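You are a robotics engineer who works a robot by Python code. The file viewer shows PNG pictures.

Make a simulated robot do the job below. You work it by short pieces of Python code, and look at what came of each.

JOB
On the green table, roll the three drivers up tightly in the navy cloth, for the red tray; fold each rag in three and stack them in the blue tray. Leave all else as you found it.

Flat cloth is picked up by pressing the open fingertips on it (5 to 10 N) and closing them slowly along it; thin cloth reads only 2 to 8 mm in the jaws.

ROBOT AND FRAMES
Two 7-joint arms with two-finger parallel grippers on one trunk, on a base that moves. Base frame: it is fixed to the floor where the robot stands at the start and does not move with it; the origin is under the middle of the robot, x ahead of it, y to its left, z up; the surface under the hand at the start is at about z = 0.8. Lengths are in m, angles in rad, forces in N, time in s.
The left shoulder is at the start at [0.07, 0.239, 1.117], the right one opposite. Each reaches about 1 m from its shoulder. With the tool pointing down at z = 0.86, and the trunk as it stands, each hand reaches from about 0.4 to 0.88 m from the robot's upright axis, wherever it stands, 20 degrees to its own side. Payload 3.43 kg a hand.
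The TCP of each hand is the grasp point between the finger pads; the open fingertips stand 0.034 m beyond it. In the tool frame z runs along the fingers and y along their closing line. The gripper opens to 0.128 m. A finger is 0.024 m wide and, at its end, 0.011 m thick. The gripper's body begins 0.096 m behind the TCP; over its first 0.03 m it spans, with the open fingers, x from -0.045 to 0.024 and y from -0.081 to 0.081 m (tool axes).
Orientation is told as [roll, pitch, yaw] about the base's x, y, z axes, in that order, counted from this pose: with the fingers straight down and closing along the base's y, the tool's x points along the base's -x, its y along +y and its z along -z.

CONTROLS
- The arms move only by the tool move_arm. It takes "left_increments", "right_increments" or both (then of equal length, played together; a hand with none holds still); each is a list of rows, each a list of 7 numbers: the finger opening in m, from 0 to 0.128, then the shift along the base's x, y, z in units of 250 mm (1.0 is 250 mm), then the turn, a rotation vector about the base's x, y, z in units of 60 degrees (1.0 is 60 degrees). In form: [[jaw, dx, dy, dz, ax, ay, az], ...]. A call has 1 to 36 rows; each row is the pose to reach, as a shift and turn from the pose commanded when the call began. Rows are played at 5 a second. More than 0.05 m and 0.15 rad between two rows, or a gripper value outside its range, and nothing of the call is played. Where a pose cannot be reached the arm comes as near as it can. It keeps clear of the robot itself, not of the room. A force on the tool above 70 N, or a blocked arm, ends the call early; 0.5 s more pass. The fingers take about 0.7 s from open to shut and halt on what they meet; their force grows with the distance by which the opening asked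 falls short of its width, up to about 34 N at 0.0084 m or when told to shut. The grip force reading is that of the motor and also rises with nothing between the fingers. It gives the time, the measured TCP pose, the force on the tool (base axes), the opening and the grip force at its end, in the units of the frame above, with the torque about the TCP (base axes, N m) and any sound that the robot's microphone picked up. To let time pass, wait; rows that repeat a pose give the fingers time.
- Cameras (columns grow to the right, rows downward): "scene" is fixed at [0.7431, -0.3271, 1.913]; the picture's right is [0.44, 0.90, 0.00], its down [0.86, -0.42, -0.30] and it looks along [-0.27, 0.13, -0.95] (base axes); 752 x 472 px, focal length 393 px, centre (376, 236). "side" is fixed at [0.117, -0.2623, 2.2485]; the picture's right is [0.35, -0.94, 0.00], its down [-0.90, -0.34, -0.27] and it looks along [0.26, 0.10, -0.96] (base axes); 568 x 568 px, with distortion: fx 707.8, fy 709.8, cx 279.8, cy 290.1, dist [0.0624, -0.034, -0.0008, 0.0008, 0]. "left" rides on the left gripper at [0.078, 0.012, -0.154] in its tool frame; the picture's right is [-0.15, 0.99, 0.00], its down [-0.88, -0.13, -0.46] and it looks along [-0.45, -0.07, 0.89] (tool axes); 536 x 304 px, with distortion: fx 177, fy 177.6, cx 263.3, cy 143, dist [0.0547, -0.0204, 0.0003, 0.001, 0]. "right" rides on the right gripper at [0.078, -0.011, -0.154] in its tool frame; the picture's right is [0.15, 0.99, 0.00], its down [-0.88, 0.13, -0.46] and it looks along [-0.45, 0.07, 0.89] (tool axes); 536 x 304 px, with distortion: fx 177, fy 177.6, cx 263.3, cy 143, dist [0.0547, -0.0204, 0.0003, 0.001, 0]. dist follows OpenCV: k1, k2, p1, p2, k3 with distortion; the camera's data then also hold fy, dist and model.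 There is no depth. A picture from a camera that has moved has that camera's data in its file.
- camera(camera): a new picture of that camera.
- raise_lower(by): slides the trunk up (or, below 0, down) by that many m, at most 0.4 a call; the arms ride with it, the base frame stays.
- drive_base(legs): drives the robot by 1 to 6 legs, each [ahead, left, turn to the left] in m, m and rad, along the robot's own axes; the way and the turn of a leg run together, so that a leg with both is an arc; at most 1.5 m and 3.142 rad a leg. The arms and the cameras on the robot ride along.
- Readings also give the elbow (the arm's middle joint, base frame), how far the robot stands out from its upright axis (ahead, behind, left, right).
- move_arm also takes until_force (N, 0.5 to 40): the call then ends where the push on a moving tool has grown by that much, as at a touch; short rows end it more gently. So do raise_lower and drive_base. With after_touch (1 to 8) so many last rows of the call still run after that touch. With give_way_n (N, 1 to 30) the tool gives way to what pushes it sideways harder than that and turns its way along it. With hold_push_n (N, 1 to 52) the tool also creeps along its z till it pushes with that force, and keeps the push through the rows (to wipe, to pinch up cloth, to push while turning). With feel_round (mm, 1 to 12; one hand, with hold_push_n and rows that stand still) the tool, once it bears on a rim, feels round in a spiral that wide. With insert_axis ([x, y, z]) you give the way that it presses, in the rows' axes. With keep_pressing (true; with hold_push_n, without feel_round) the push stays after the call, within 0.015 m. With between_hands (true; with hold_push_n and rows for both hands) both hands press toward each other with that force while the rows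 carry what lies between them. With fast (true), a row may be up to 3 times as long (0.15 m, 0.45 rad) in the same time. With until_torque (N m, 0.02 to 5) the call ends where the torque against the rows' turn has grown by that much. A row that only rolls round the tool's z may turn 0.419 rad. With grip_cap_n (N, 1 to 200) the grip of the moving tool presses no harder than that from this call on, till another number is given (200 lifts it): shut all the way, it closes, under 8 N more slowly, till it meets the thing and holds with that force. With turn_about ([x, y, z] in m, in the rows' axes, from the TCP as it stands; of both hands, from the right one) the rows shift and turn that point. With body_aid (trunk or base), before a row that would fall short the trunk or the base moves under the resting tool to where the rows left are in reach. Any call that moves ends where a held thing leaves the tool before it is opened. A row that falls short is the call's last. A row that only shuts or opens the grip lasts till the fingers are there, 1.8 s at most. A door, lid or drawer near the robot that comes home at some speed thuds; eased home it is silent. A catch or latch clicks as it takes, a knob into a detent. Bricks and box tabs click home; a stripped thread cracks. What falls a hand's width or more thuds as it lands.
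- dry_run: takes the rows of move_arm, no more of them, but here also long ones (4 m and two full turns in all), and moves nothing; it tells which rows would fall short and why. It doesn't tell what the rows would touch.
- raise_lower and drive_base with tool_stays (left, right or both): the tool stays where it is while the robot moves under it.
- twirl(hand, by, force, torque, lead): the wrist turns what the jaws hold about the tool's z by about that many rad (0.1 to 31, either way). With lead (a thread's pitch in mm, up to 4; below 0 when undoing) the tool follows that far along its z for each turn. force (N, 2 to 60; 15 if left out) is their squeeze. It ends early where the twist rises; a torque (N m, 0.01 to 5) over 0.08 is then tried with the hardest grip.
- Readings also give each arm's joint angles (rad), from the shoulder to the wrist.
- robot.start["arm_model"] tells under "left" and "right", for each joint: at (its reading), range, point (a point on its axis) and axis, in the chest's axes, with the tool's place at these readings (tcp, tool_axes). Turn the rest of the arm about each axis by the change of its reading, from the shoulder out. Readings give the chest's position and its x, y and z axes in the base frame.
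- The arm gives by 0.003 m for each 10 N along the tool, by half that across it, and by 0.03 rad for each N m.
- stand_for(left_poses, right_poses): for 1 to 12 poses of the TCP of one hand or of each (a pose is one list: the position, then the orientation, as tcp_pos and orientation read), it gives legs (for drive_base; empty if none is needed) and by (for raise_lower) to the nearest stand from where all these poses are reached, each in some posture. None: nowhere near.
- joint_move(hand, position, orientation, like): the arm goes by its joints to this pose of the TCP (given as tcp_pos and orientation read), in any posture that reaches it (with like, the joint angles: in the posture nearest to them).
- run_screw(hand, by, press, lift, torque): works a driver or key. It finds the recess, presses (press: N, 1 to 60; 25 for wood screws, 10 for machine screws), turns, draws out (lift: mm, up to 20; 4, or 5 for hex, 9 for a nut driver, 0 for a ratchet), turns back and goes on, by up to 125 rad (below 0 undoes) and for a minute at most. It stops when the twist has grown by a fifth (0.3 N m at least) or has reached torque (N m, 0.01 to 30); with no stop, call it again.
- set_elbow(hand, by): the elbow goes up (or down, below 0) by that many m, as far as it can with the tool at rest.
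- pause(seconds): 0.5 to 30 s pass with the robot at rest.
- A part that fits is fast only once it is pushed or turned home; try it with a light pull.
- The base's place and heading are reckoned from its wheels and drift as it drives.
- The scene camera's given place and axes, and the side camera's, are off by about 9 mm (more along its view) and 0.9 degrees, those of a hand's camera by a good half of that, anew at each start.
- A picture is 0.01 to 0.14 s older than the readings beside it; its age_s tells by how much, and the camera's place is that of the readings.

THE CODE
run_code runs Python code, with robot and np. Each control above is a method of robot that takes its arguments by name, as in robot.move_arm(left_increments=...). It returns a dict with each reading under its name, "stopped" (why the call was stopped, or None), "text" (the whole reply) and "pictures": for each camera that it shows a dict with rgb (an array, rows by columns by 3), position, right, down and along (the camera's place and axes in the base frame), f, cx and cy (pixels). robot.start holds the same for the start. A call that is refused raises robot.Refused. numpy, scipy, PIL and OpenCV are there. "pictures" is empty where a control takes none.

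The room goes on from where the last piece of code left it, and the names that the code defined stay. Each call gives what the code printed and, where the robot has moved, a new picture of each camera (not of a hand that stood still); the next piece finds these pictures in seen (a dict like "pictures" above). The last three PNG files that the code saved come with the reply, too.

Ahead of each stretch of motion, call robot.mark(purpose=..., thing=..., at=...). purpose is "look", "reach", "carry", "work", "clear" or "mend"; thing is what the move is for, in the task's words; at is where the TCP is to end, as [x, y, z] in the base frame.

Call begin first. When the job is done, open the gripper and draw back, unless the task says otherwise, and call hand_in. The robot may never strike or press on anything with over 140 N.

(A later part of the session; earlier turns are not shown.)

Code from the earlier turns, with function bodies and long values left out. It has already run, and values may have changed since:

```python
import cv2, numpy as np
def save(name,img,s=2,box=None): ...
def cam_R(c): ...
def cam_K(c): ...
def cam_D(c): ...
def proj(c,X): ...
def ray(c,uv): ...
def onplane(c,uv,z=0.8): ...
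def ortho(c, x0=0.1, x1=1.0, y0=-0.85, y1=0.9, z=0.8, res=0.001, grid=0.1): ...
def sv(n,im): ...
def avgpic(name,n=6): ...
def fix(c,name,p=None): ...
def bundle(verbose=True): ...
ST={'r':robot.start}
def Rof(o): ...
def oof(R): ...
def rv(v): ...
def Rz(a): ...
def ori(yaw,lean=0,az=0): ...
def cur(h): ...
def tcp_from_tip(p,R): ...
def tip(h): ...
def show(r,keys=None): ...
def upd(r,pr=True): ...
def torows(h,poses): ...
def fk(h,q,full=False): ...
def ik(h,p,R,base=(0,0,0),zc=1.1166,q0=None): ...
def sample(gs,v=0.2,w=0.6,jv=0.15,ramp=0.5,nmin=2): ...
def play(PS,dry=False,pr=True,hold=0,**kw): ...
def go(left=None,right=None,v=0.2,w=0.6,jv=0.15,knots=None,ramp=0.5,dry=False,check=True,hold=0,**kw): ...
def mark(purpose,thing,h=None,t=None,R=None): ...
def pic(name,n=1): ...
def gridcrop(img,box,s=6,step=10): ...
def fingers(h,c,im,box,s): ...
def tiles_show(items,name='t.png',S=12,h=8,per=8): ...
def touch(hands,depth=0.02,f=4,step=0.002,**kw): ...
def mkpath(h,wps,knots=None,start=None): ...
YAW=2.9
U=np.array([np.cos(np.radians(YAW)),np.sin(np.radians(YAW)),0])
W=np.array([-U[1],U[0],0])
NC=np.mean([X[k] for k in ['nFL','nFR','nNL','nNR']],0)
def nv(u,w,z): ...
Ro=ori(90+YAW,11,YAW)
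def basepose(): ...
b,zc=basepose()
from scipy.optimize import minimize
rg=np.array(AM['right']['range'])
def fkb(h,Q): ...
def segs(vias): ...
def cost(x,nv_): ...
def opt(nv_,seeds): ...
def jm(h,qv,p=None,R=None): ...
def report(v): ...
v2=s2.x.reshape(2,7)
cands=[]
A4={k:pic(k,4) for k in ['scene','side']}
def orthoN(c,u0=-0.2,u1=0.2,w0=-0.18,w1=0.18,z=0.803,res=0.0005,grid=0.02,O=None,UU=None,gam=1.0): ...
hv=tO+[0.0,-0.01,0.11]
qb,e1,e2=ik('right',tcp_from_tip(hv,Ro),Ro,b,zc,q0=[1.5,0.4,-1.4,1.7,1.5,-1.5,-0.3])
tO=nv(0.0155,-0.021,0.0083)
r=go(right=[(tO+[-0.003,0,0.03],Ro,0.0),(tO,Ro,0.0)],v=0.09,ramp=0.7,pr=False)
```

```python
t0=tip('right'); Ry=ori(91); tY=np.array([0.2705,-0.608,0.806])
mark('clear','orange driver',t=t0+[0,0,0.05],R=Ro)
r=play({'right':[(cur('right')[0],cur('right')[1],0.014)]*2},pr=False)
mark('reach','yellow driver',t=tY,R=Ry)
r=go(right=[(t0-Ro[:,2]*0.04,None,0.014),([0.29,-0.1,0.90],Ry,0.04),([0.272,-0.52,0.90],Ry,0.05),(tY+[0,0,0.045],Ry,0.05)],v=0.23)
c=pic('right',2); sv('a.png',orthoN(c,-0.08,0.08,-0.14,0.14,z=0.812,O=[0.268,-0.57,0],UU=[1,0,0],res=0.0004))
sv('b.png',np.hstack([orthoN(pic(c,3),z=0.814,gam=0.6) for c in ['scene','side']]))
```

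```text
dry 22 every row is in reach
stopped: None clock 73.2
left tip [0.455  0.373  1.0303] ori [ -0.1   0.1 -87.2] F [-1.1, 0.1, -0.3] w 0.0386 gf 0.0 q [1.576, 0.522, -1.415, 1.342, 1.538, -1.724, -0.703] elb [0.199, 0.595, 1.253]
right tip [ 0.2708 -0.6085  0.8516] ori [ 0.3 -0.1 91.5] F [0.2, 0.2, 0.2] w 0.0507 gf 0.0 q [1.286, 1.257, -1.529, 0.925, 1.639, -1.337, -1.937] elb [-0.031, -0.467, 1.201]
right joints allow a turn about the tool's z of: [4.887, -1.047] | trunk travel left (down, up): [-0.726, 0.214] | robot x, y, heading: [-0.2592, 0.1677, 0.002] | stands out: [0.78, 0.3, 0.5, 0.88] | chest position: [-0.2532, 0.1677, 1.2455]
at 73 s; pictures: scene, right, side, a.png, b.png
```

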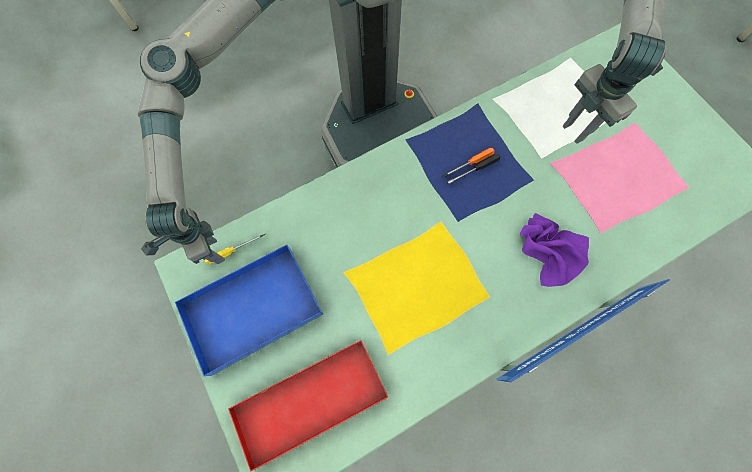

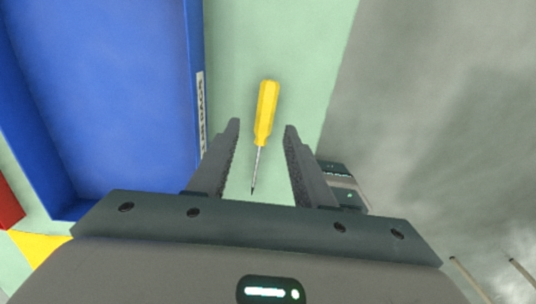

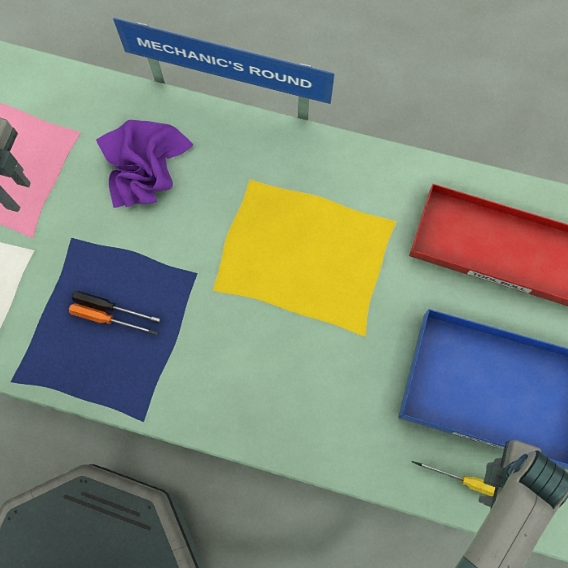

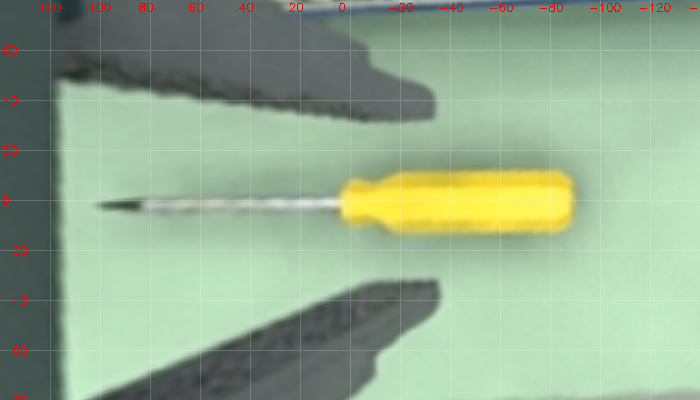

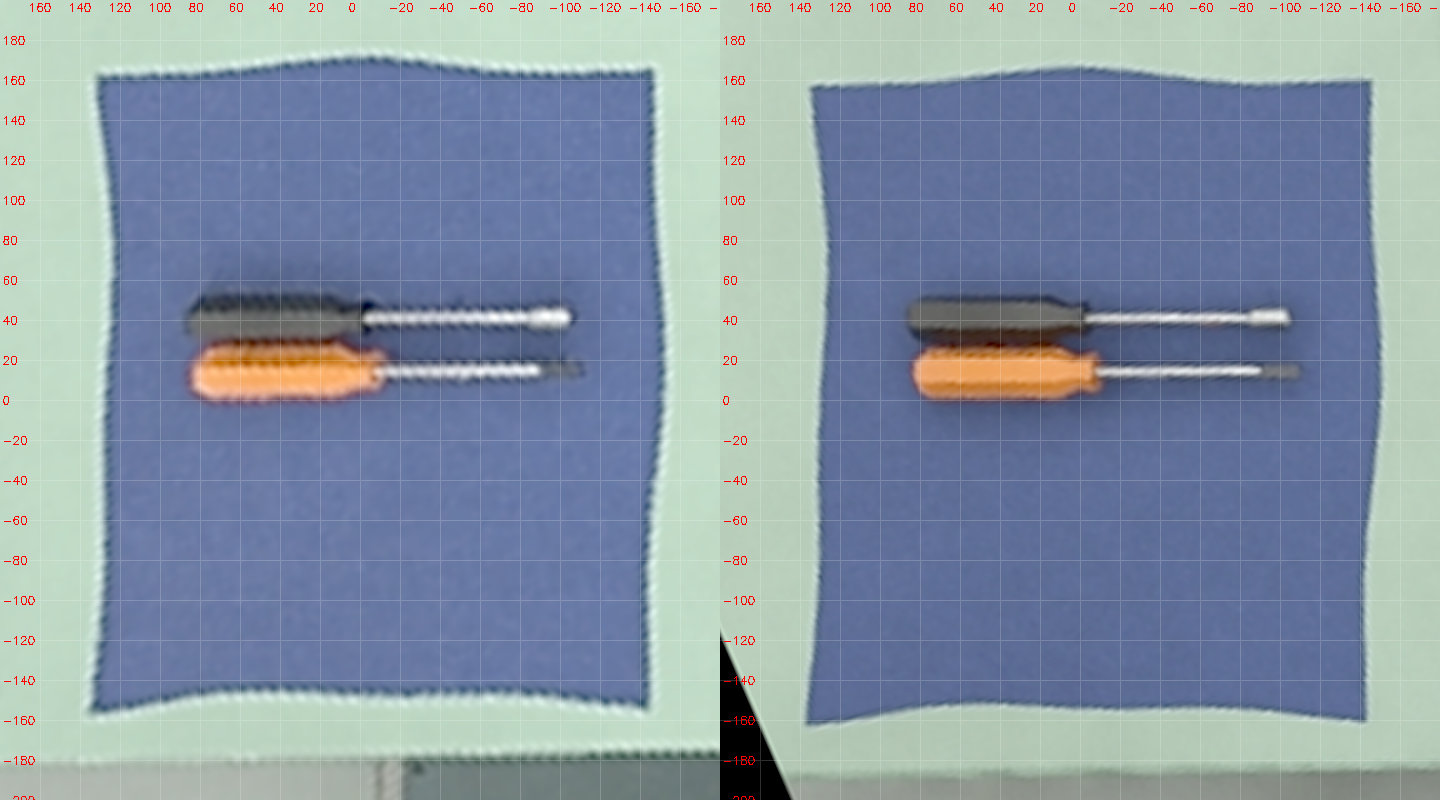

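```python
Ry=ori(90.6); tY=np.array([0.2675,-0.602,0.8055])
r=go(right=[(tY,Ry,0.044)],v=0.08,pr=False)
c=pic('right'); im=c['rgb'].astype(int); m=(im[...,0]>200)&(im[...,1]>170)&(im[...,2]<130); m[:, :225]=False; m[:,300:]=False; m[200:]=False
vv,uu=np.nonzero(m); pts=onplane(c,np.c_[uu,vv],0.816); print(pts.min(0),pts.max(0),np.median(pts,0))
if abs(np.median(pts,0)[0]-0.2675)<0.005 and abs(pts[:,1].max()+0.566)<0.015:
    p,R,_=cur('right')
    r=play({'right':[(p,R,j) for j in (0.036,0.028,0.02,0.0,0.0)]})
    if r['right_width']>0.018 and r['right_gripper_force']>20:
        mark('carry','yellow driver',t=nv(0.028,-0.04,0.05))
        Rc=ori(90+YAW); tC=nv(0.0275,-0.040,0.0195)
        r=go(right=[(tY+[0,0.01,0.05],Ry,0.0),([0.30,-0.3,0.89],Rc,0.0),(tC+[0,-0.05,0.06],Rc,0.0),(tC+[0,0,0.02],Rc,0.0)],v=0.22)
        sv('a.png',orthoN(pic('right',2),z=0.814,gam=0.7))
```

```text
dry 6 every row is in reach
[ 0.2559 -0.6598  0.816 ] [ 0.2793 -0.5681  0.816 ] [ 0.2672 -0.6312  0.816 ]
stopped: None clock 76.6
left tip [0.4549 0.373  1.0303] ori [ -0.1   0.1 -87.2] F [-0.7, 0.4, -0.5] w 0.0386 gf 0.1 q [1.576, 0.522, -1.417, 1.342, 1.538, -1.724, -0.703] elb [0.199, 0.595, 1.253]
right tip [ 0.2675 -0.6017  0.8055] ori [-0.2  0.  90.4] F [-0.3, 0.5, 1.9] w 0.0232 gf 33.6 q [1.187, 1.237, -1.52, 0.918, 1.667, -1.239, -1.916] elb [-0.029, -0.464, 1.183]
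right joints allow a turn about the tool's z of: [4.887, -1.047] | trunk travel left (down, up): [-0.726, 0.214] | robot x, y, heading: [-0.2592, 0.1677, 0.002] | stands out: [0.78, 0.3, 0.5, 0.87] | chest position: [-0.2534, 0.168, 1.2455]
dry 22 every row is in reach
stopped: None clock 82.1
left tip [0.4551 0.3746 1.03  ] ori [ -0.1   0.  -87.2] F [-0.7, -0.3, -0.1] w 0.0386 gf 0.0 q [1.576, 0.524, -1.417, 1.347, 1.536, -1.723, -0.7] elb [0.199, 0.595, 1.253]
right tip [0.3429 0.16   0.8393] ori [-0.3 -0.2 93. ] F [-0.1, 0.6, -0.2] w 0.0232 gf 33.6 q [1.328, 0.283, -1.581, 1.585, 1.328, -1.489, -0.309] elb [0.22, -0.158, 1.145]
right joints allow a turn about the tool's z of: [3.491, -2.618] | trunk travel left (down, up): [-0.726, 0.214] | robot x, y, heading: [-0.2592, 0.1677, 0.002] | stands out: [0.78, 0.3, 0.51, 0.39] | chest position: [-0.2521, 0.1705, 1.2463]
at 82 s; pictures: scene, right, side, a.png
```

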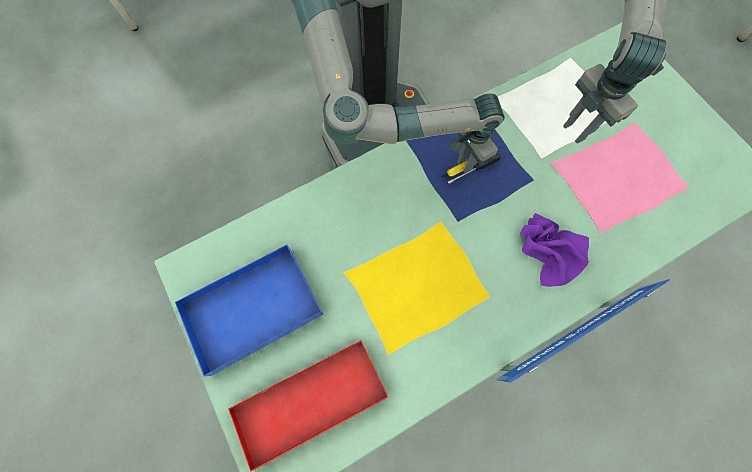

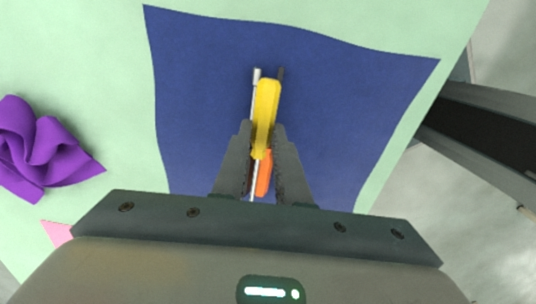

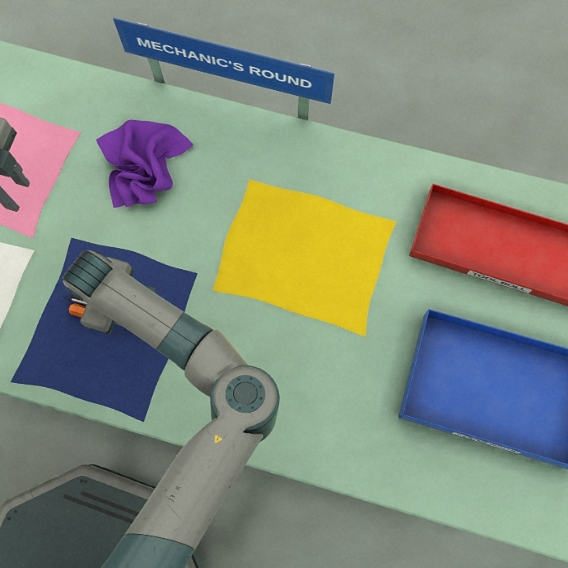

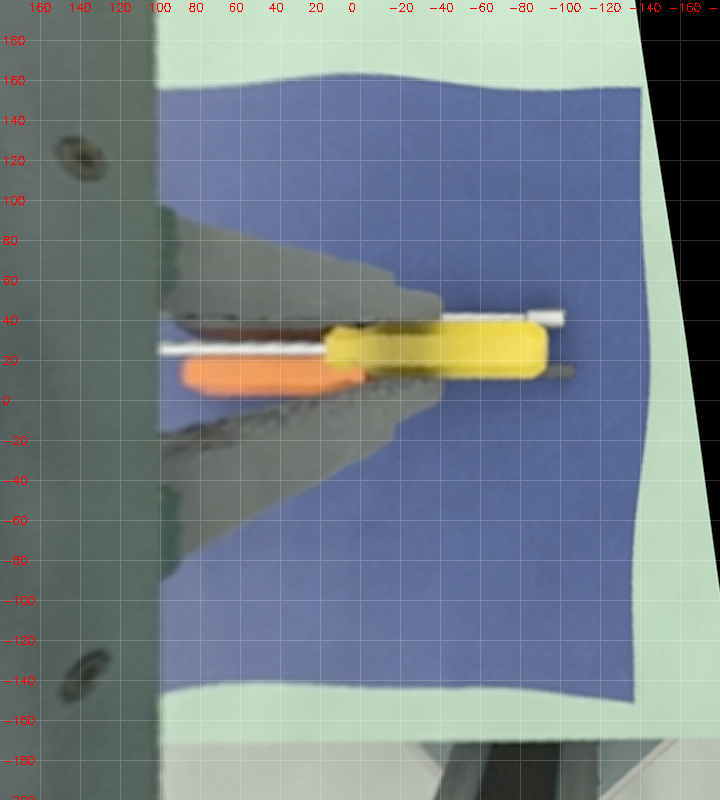

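```python
tC=nv(0.0277,-0.045,0.0188)
r=go(right=[(tC+[0,0,0.008],Rc,0.0),(tC,Rc,0.0)],v=0.03,until_force=3.5)
```

```text
dry 7 every row is in reach
stopped: None clock 83.9
left tip [0.4551 0.3745 1.03  ] ori [ -0.1   0.  -87.2] F [-0.5, 0.2, 0.0] w 0.0386 gf 0.1 q [1.576, 0.524, -1.417, 1.347, 1.536, -1.723, -0.7] elb [0.199, 0.595, 1.253]
right tip [0.3437 0.1537 0.819 ] ori [ 0.   0.2 93. ] F [0.0, 0.5, 0.1] w 0.0232 gf 33.8 q [1.302, 0.284, -1.595, 1.562, 1.307, -1.473, -0.328] elb [0.217, -0.159, 1.134]
right joints allow a turn about the tool's z of: [3.665, -2.618] | trunk travel left (down, up): [-0.726, 0.214] | robot x, y, heading: [-0.2592, 0.1677, 0.002] | stands out: [0.78, 0.3, 0.51, 0.39] | chest position: [-0.2521, 0.1705, 1.2463]
at 84 s; pictures: scene, right, side
```

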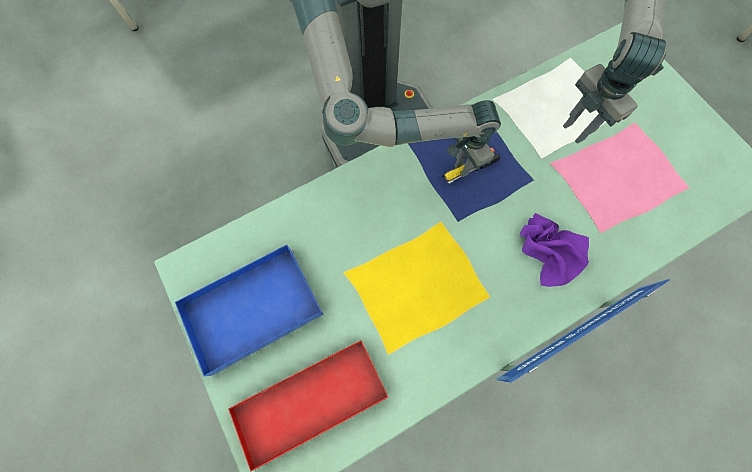

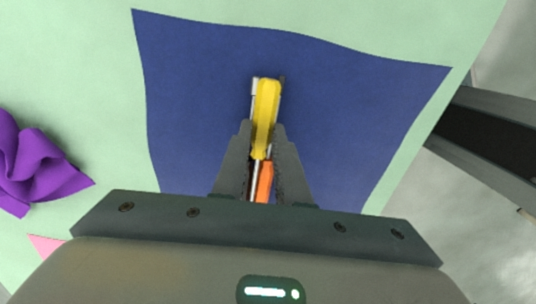

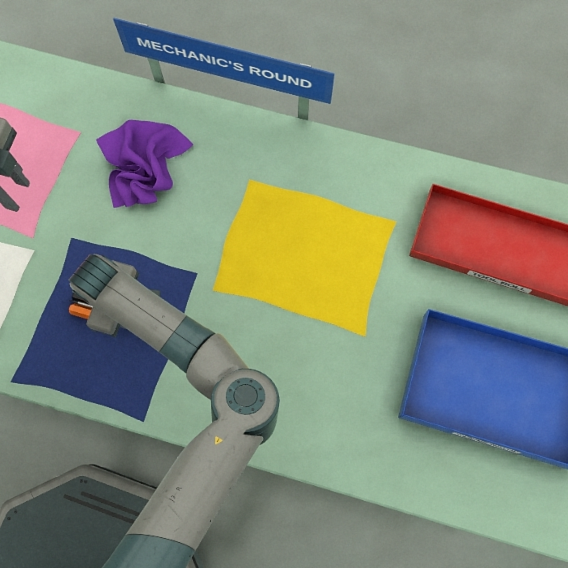

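```python
t0=tip('right'); RL=ori(-90+YAW); RR=ori(90+YAW)
mark('clear','yellow driver',t=t0+[0,0,0.04],R=RR)
r=play({'right':[(cur('right')[0],cur('right')[1],0.036)]*2},pr=False)
pl=nv(0.132,0.072,0.004); prr=nv(0.132,-0.085,0.004)
mark('reach','navy cloth far edge',t=pl,R=RL)
r=go(left=[(tip('left')+[-0.003,-0.03,-0.07],RL,0.036),(pl+[0,0.01,0.065],RL,0.036),(pl+[0,0,0.025],RL,0.036)],
     right=[(t0+[0,0,0.04],RR,0.036),(prr+[-0.015,0,0.055],RR,0.036),(prr+[0,0,0.025],RR,0.036)],knots=[0,1,2,2.6],v=0.16)
sv('a.png',np.hstack([orthoN(pic(c,2),-0.04,0.2,z=0.802,gam=0.7) for c in ['left','right']]))
```

```text
dry 10 every row is in reach
stopped: None clock 87.3
left tip [0.4412 0.2761 0.829 ] ori [ -0.2   0.  -87.2] F [-0.8, 0.3, 0.5] w 0.0356 gf 0.0 q [1.309, 0.349, -1.504, 1.281, 1.34, -1.477, -0.588] elb [0.212, 0.526, 1.142]
right tip [0.4506 0.1198 0.8286] ori [-0.1 -0.2 93. ] F [0.0, 0.2, 0.0] w 0.0364 gf 0.0 q [1.339, 0.229, -1.553, 1.171, 1.372, -1.443, -0.67] elb [0.225, -0.135, 1.149]
left joints allow a turn about the tool's z of: [2.269, -3.665] | right joints allow a turn about the tool's z of: [4.363, -2.269] | trunk travel left (down, up): [-0.726, 0.214] | robot x, y, heading: [-0.2592, 0.1677, 0.002] | stands out: [0.78, 0.3, 0.43, 0.38] | chest position: [-0.2518, 0.17, 1.246]
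at 87 s; pictures: scene, right, left, side, a.png
```

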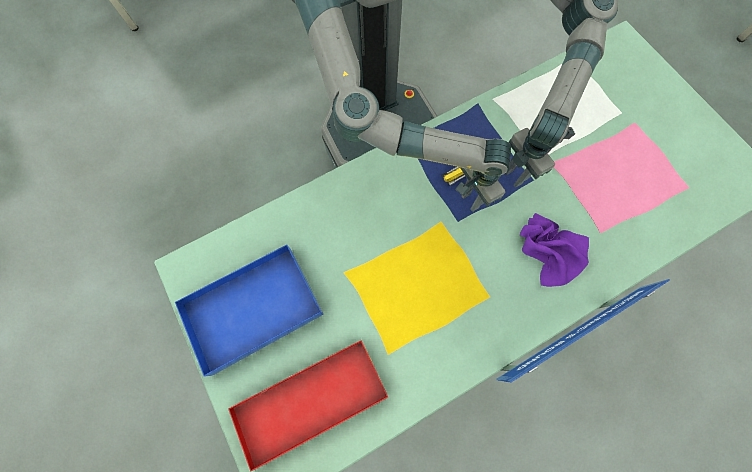

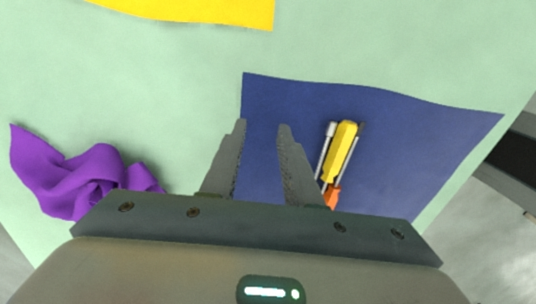

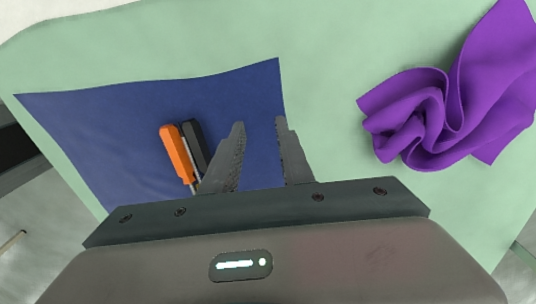

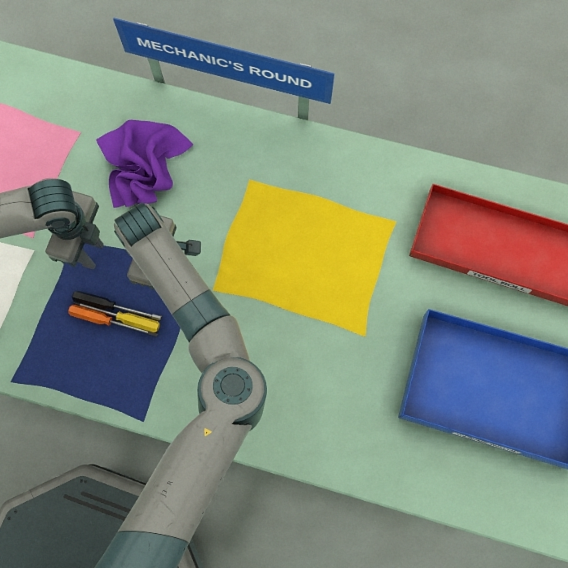

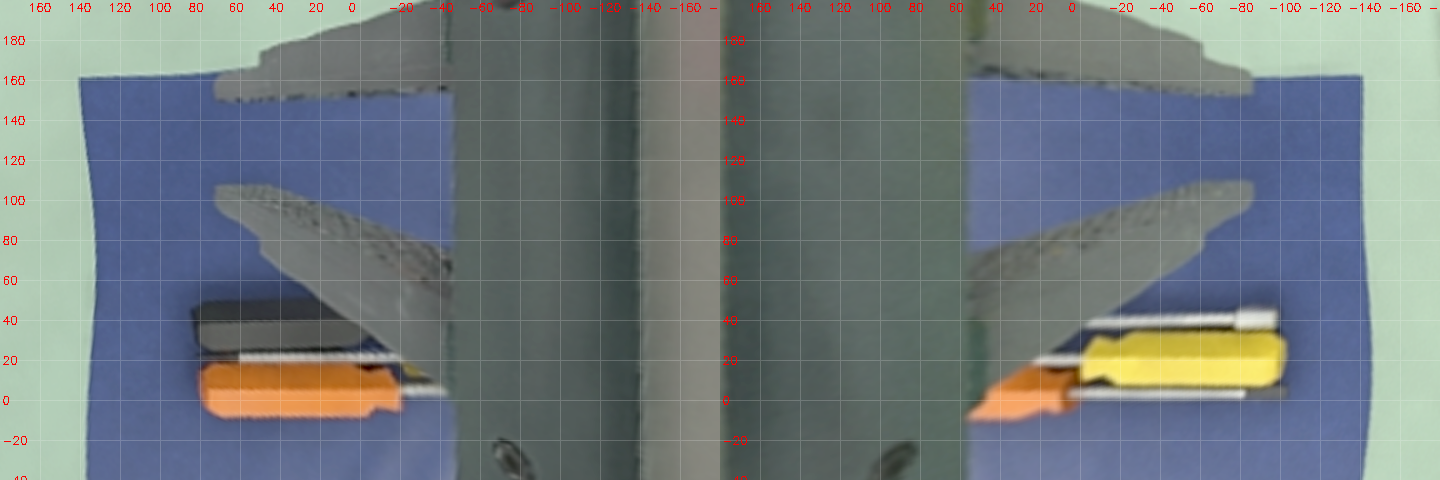

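```python
def pinch(inward,push=7,still=5,js=None,frac=0.5,pr=True):
    """inward: {hand: unit vector}; the hand shifts so that the inner finger stays put"""
    PS={}
    for h,d in inward.items():
        p,R,j0=cur(h); jj=js if js is not None else list(np.linspace(j0,0,int(round(j0/0.006))+1)[1:])
        PS[h]=[(p,R,j0)]*still+[(p+np.array(d)*(j0-max(j,0.003))*frac,R,round(float(j),5)) for j in jj]
        PS[h]+=[PS[h][-1]]*2
    return play(PS,hold_push_n=push,pr=pr)
pl=nv(0.137,0.072,0.0045); prr=nv(0.133,-0.085,0.0045)
r=go(left=[(pl,RL,0.036)],right=[(prr,RR,0.036)],v=0.06,pr=False,check=False)
mark('work','navy cloth far edge',t=pl-U*0.016,R=RL)
r=pinch({'left':-U,'right':-U})
def handzoom(name='a.png',box=(170,40,360,200),s=4,gam=0.7,hs=('left','right')):
    ims=[gridcrop(pic(h,2)['rgb'],box,s) for h in hs]
    sv(name,(255*(np.hstack(ims)/255.)**gam).astype(np.uint8))
handzoom()
```

```text
stopped: None clock 91.4
left tip [0.4323 0.2767 0.8011] ori [  0.5   0.1 -87.2] F [1.1, -0.5, 6.6] w 0.002 gf 25.8 q [1.265, 0.356, -1.513, 1.297, 1.297, -1.442, -0.572] elb [0.206, 0.528, 1.124]
right tip [0.4351 0.1195 0.8012] ori [-0.2  0.  93.1] F [1.8, 0.7, 7.3] w 0.0081 gf 6.2 q [1.295, 0.239, -1.562, 1.208, 1.333, -1.419, -0.639] elb [0.22, -0.14, 1.131]
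left joints allow a turn about the tool's z of: [2.443, -4.363] | right joints allow a turn about the tool's z of: [4.363, -2.269] | trunk travel left (down, up): [-0.726, 0.214] | robot x, y, heading: [-0.2592, 0.1677, 0.002] | stands out: [0.76, 0.3, 0.43, 0.38] | chest position: [-0.2533, 0.17, 1.2461]
at 91 s; pictures: scene, right, left, side, a.png
```

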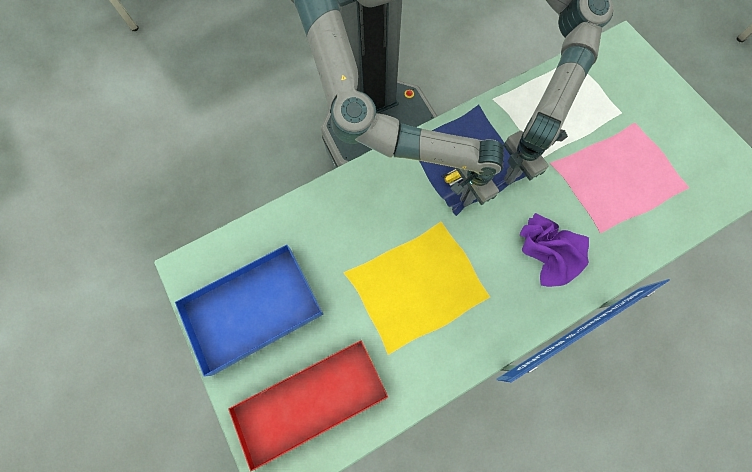

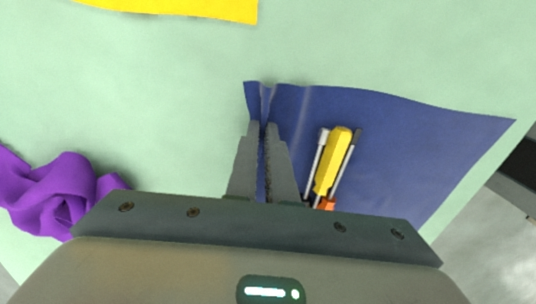

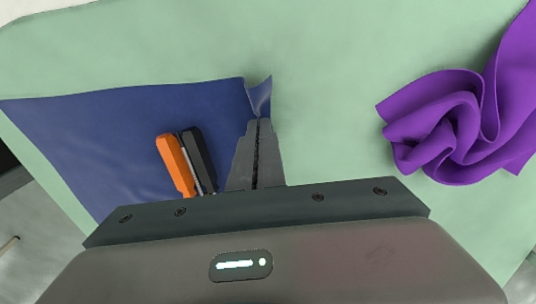

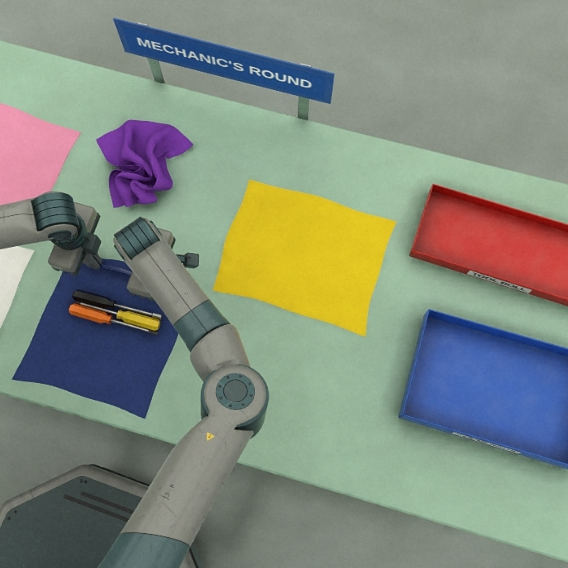

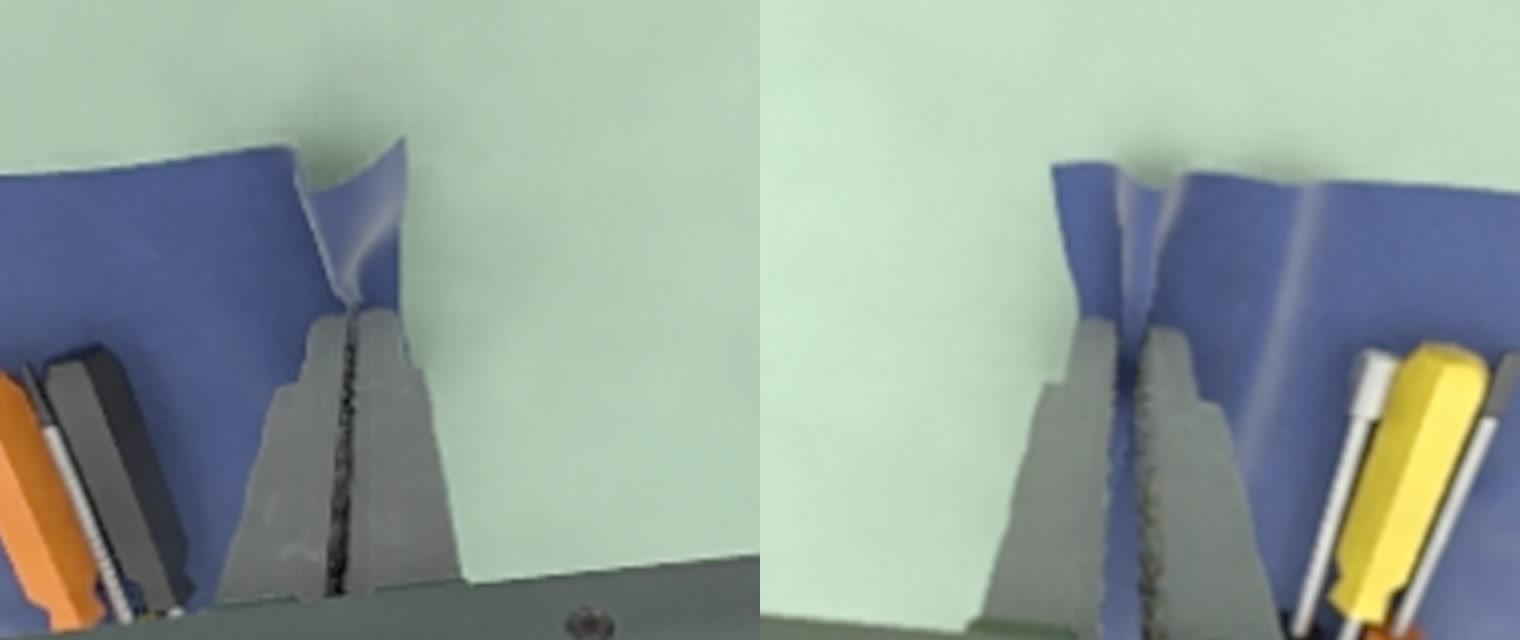

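```python
r=robot.camera(camera='right'); print(r['text']); print(r.keys())
```

```text
taken
dict_keys(['stopped', 'text', 'taken', 'pictures'])
at 91 s; pictures: none, as the robot has not moved
```

```python
PS={h:[(cur(h)[0]+[0,0,dz],cur(h)[1],0.0) for dz in (0.002,0.004,0.005)] for h in ('left','right')}
r=play(PS)
handzoom()
```

```text
stopped: None clock 92.4
left tip [0.4306 0.2768 0.8022] ori [  0.2   0.2 -87.2] F [-0.6, -0.5, -0.3] w 0.002 gf 25.8 q [1.267, 0.358, -1.511, 1.306, 1.3, -1.449, -0.567] elb [0.206, 0.529, 1.125]
right tip [0.4337 0.119  0.8025] ori [ 0.1  0.1 93.1] F [0.2, 0.0, 0.0] w 0.0081 gf 6.2 q [1.297, 0.243, -1.56, 1.216, 1.337, -1.426, -0.635] elb [0.22, -0.141, 1.132]
left joints allow a turn about the tool's z of: [2.443, -4.189] | right joints allow a turn about the tool's z of: [4.363, -2.269] | trunk travel left (down, up): [-0.726, 0.214] | robot x, y, heading: [-0.2592, 0.1677, 0.002] | stands out: [0.76, 0.3, 0.44, 0.38] | chest position: [-0.252, 0.1701, 1.2459]
at 92 s; pictures: scene, side, a.png
```

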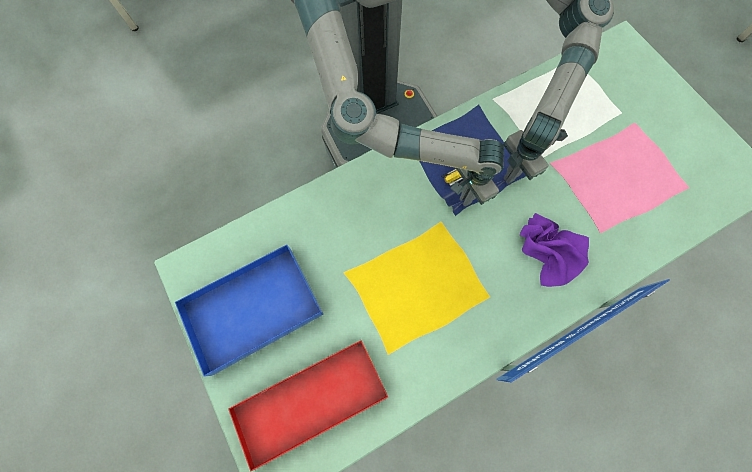

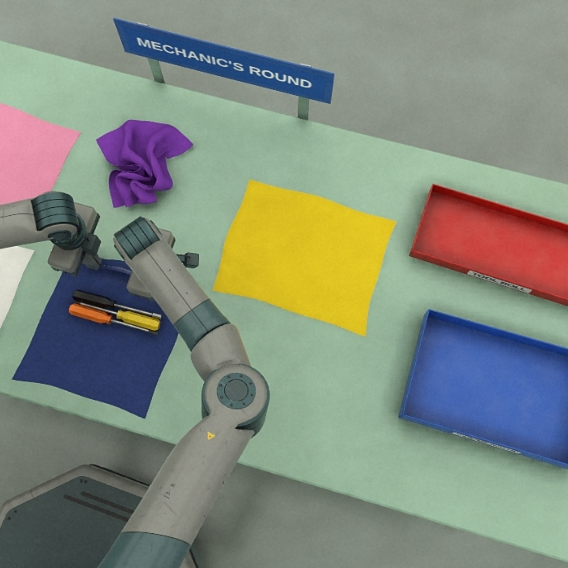

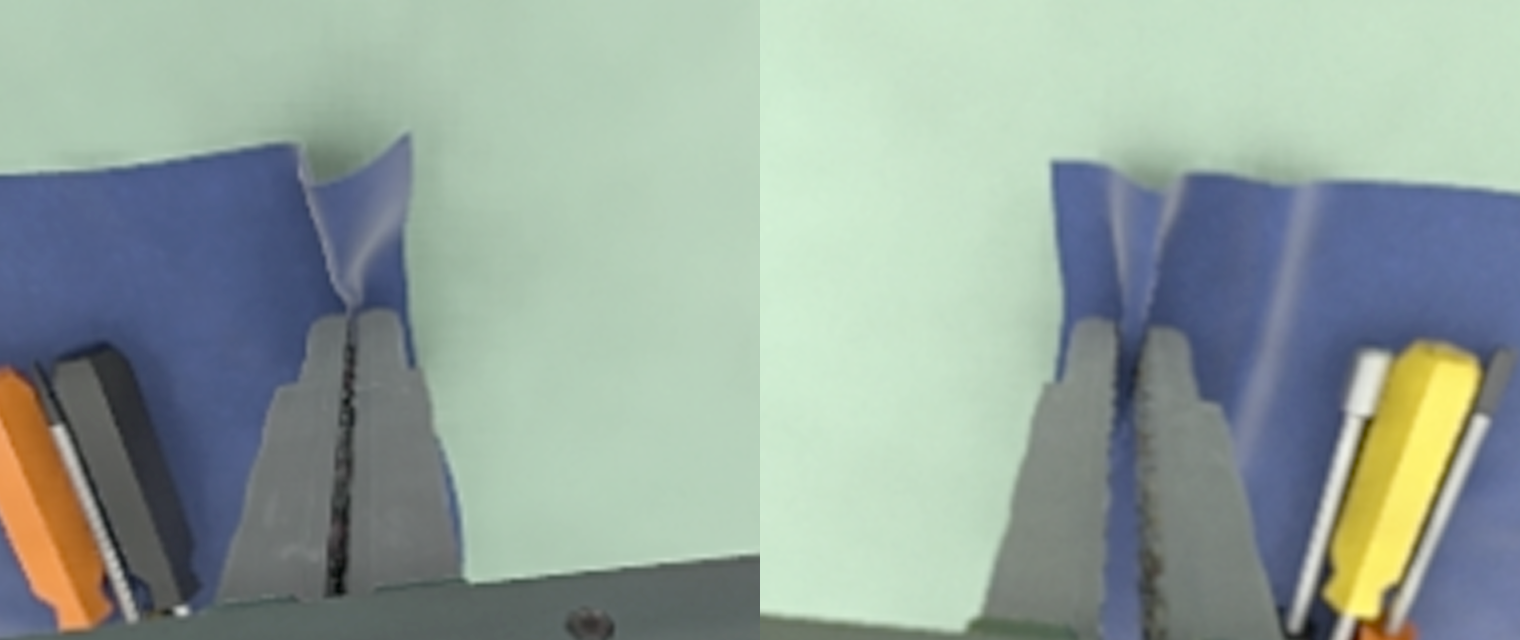

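```python
p,R,_=cur('right')
r=play({'right':[(p,R,j) for j in (0.0075,0.0075,0.0,0.0)]})
handzoom()
```

```text
stopped: None clock 98.2
left tip [0.4308 0.2768 0.8021] ori [  0.2   0.2 -87.2] F [-0.6, -0.5, -0.3] w 0.002 gf 25.1 q [1.267, 0.358, -1.511, 1.304, 1.3, -1.449, -0.567] elb [0.206, 0.529, 1.125]
right tip [0.4338 0.1188 0.8024] ori [ 0.1  0.1 93. ] F [0.3, 0.3, -0.4] w 0.0081 gf 5.9 q [1.297, 0.243, -1.56, 1.215, 1.335, -1.426, -0.635] elb [0.22, -0.141, 1.132]
right joints allow a turn about the tool's z of: [4.363, -2.269] | trunk travel left (down, up): [-0.726, 0.214] | robot x, y, heading: [-0.2592, 0.1677, 0.002] | stands out: [0.76, 0.3, 0.44, 0.38] | chest position: [-0.2519, 0.17, 1.246]
at 98 s; pictures: scene, side, a.png
```

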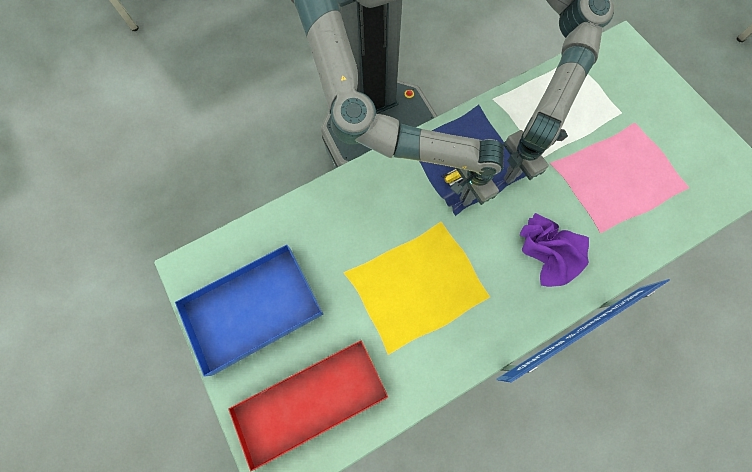

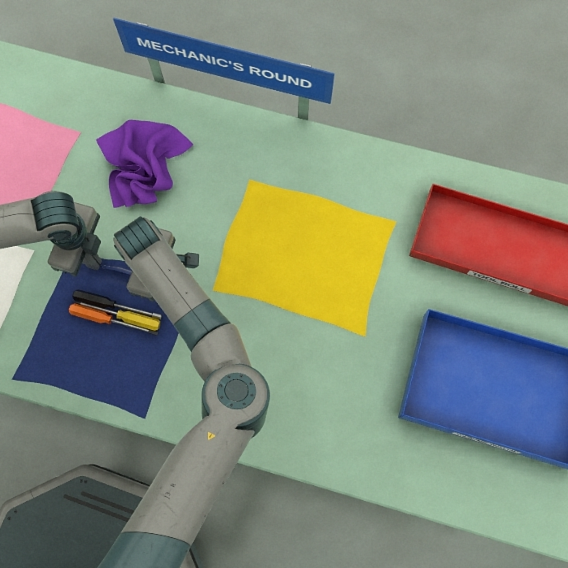

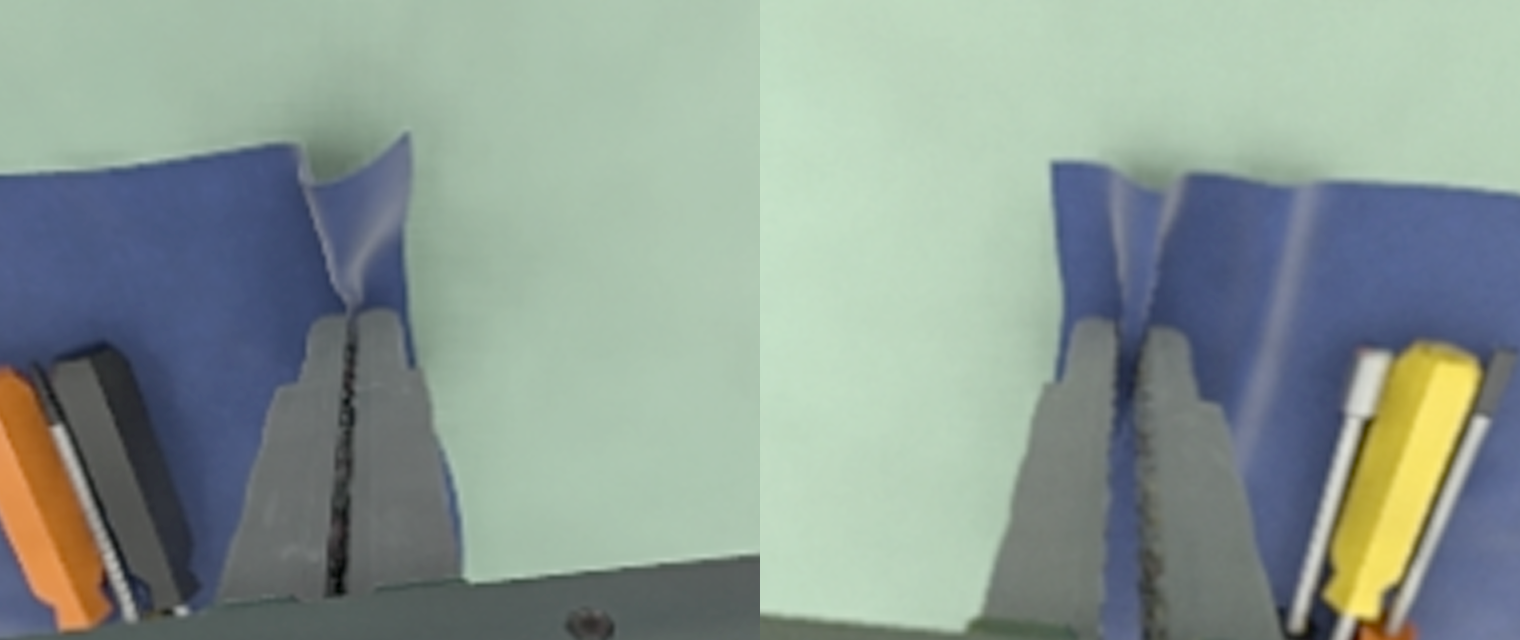

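```python
p,R,_=cur('right'); mark('mend','navy cloth far edge',t=p)
r=play({'right':[(p,R,j) for j in (0.0075,0.0075,0.014,0.014,0.0,0.0)]},hold_push_n=5)
handzoom()
```

```text
stopped: None clock 105.2
left tip [0.4307 0.2769 0.8022] ori [  0.2   0.2 -87.2] F [-0.3, -0.1, 0.0] w 0.002 gf 25.5 q [1.267, 0.358, -1.511, 1.302, 1.3, -1.449, -0.569] elb [0.206, 0.529, 1.125]
right tip [0.4338 0.1189 0.8012] ori [ 0.   0.1 93.1] F [0.1, 0.2, 4.5] w 0.0076 gf 12.4 q [1.292, 0.243, -1.557, 1.215, 1.33, -1.426, -0.635] elb [0.219, -0.141, 1.13]
right joints allow a turn about the tool's z of: [4.363, -2.269] | trunk travel left (down, up): [-0.726, 0.214] | robot x, y, heading: [-0.2592, 0.1677, 0.002] | stands out: [0.76, 0.3, 0.44, 0.38] | chest position: [-0.2525, 0.17, 1.246]
at 105 s; pictures: scene, side, a.png
```

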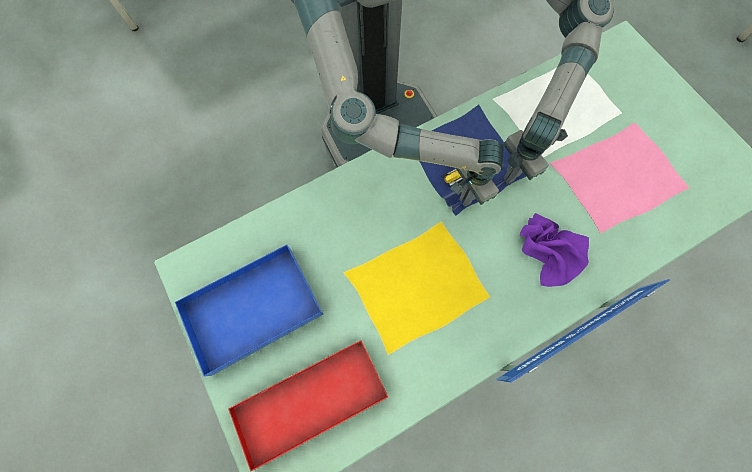

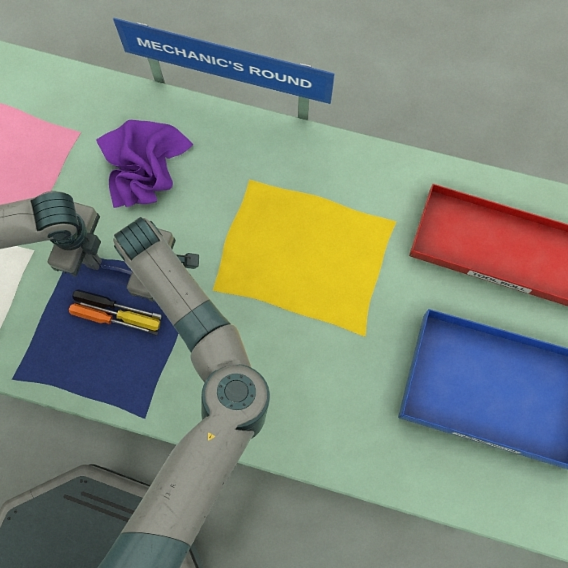

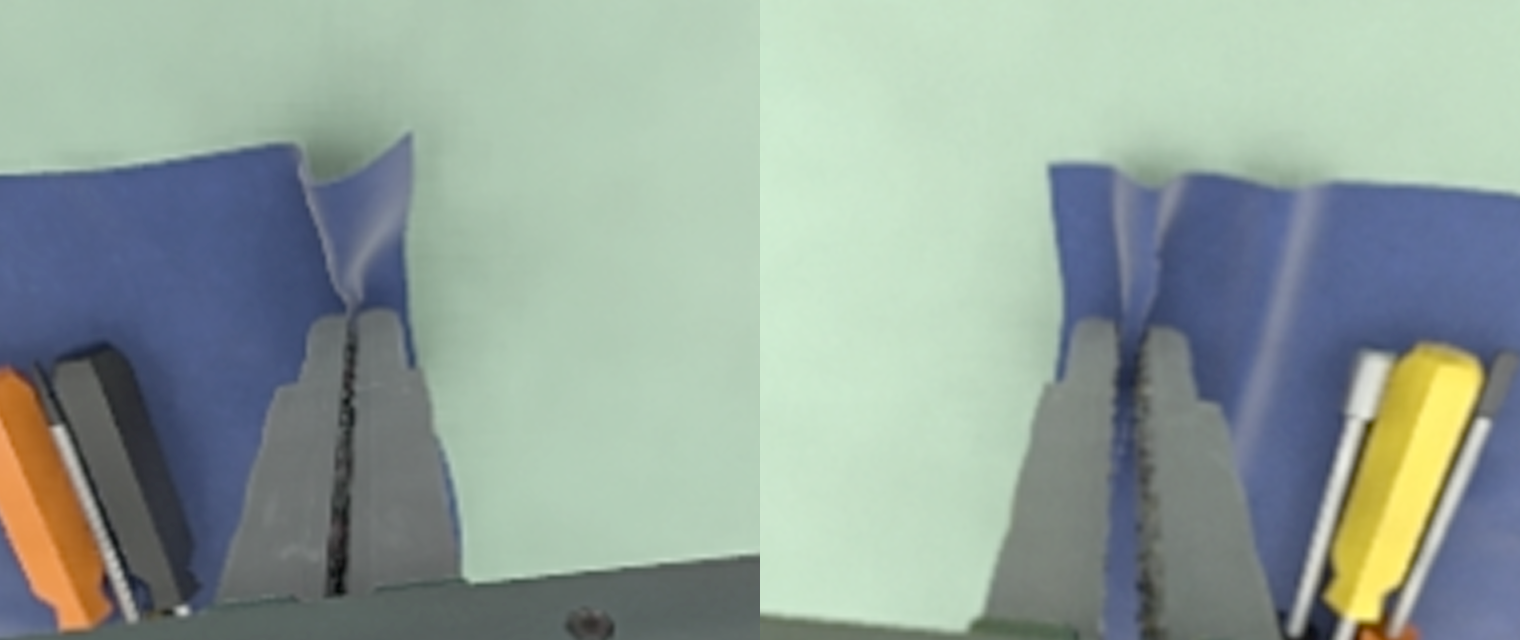

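```python
def toN(p): d=np.array(p)-NC; return np.array([d@U,d@W,d[2]])
wl=toN(tip('left'))[1]; wr=toN(tip('right'))[1]; print(toN(tip('left')),toN(tip('right')))
def two(pts,wl,wr,j=0.0,du=(0,0)):
    L=[(nv(u+du[0],wl,z),ori(-90+YAW,a,YAW),j) for u,z,a in pts]; R=[(nv(u+du[1],wr,z),ori(90+YAW,a,YAW),j) for u,z,a in pts]
    return dict(left=L,right=R)
mark('work','navy cloth flap over the drivers',t=nv(-0.016,wl,0.022),R=ori(-90+YAW,45,YAW))
r=go(**two([(0.115,0.018,0),(0.108,0.035,3),(0.086,0.058,10),(0.058,0.066,20),(0.028,0.056,30)],wl,wr),v=0.08,w=0.4)
def look(name='b.png',z=0.815,gam=0.6,u0=-0.2,u1=0.2):
    sv(name,np.hstack([orthoN(pic(c,3),u0,u1,z=z,gam=gam) for c in ['scene','side']]))
handzoom(box=(140,20,390,200),s=3); look()
```

```text
[0.1209 0.0729 0.0022] [ 0.116  -0.085   0.0012]
dry 12 every row is in reach
stopped: None clock 108.2
left tip [0.3375 0.2722 0.8561] ori [ 30.1  -0.1 -86.9] F [-0.7, -0.1, 0.1] w 0.002 gf 25.5 q [1.241, 0.539, -1.634, 2.114, 0.681, -1.566, 0.091] elb [0.175, 0.601, 1.12]
right tip [0.3456 0.1142 0.8533] ori [-29.8  -0.1  93. ] F [-0.7, 0.5, 0.5] w 0.0076 gf 12.2 q [1.281, 0.456, -1.677, 2.049, 0.703, -1.497, 0.042] elb [0.193, -0.229, 1.129]
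left joints allow a turn about the tool's z of: [3.84, -4.189] | right joints allow a turn about the tool's z of: [4.189, -3.665] | trunk travel left (down, up): [-0.726, 0.214] | robot x, y, heading: [-0.2592, 0.1677, 0.002] | stands out: [0.62, 0.3, 0.5, 0.47] | chest position: [-0.253, 0.17, 1.2461]
at 108 s; pictures: scene, right, left, side, a.png, b.png
```

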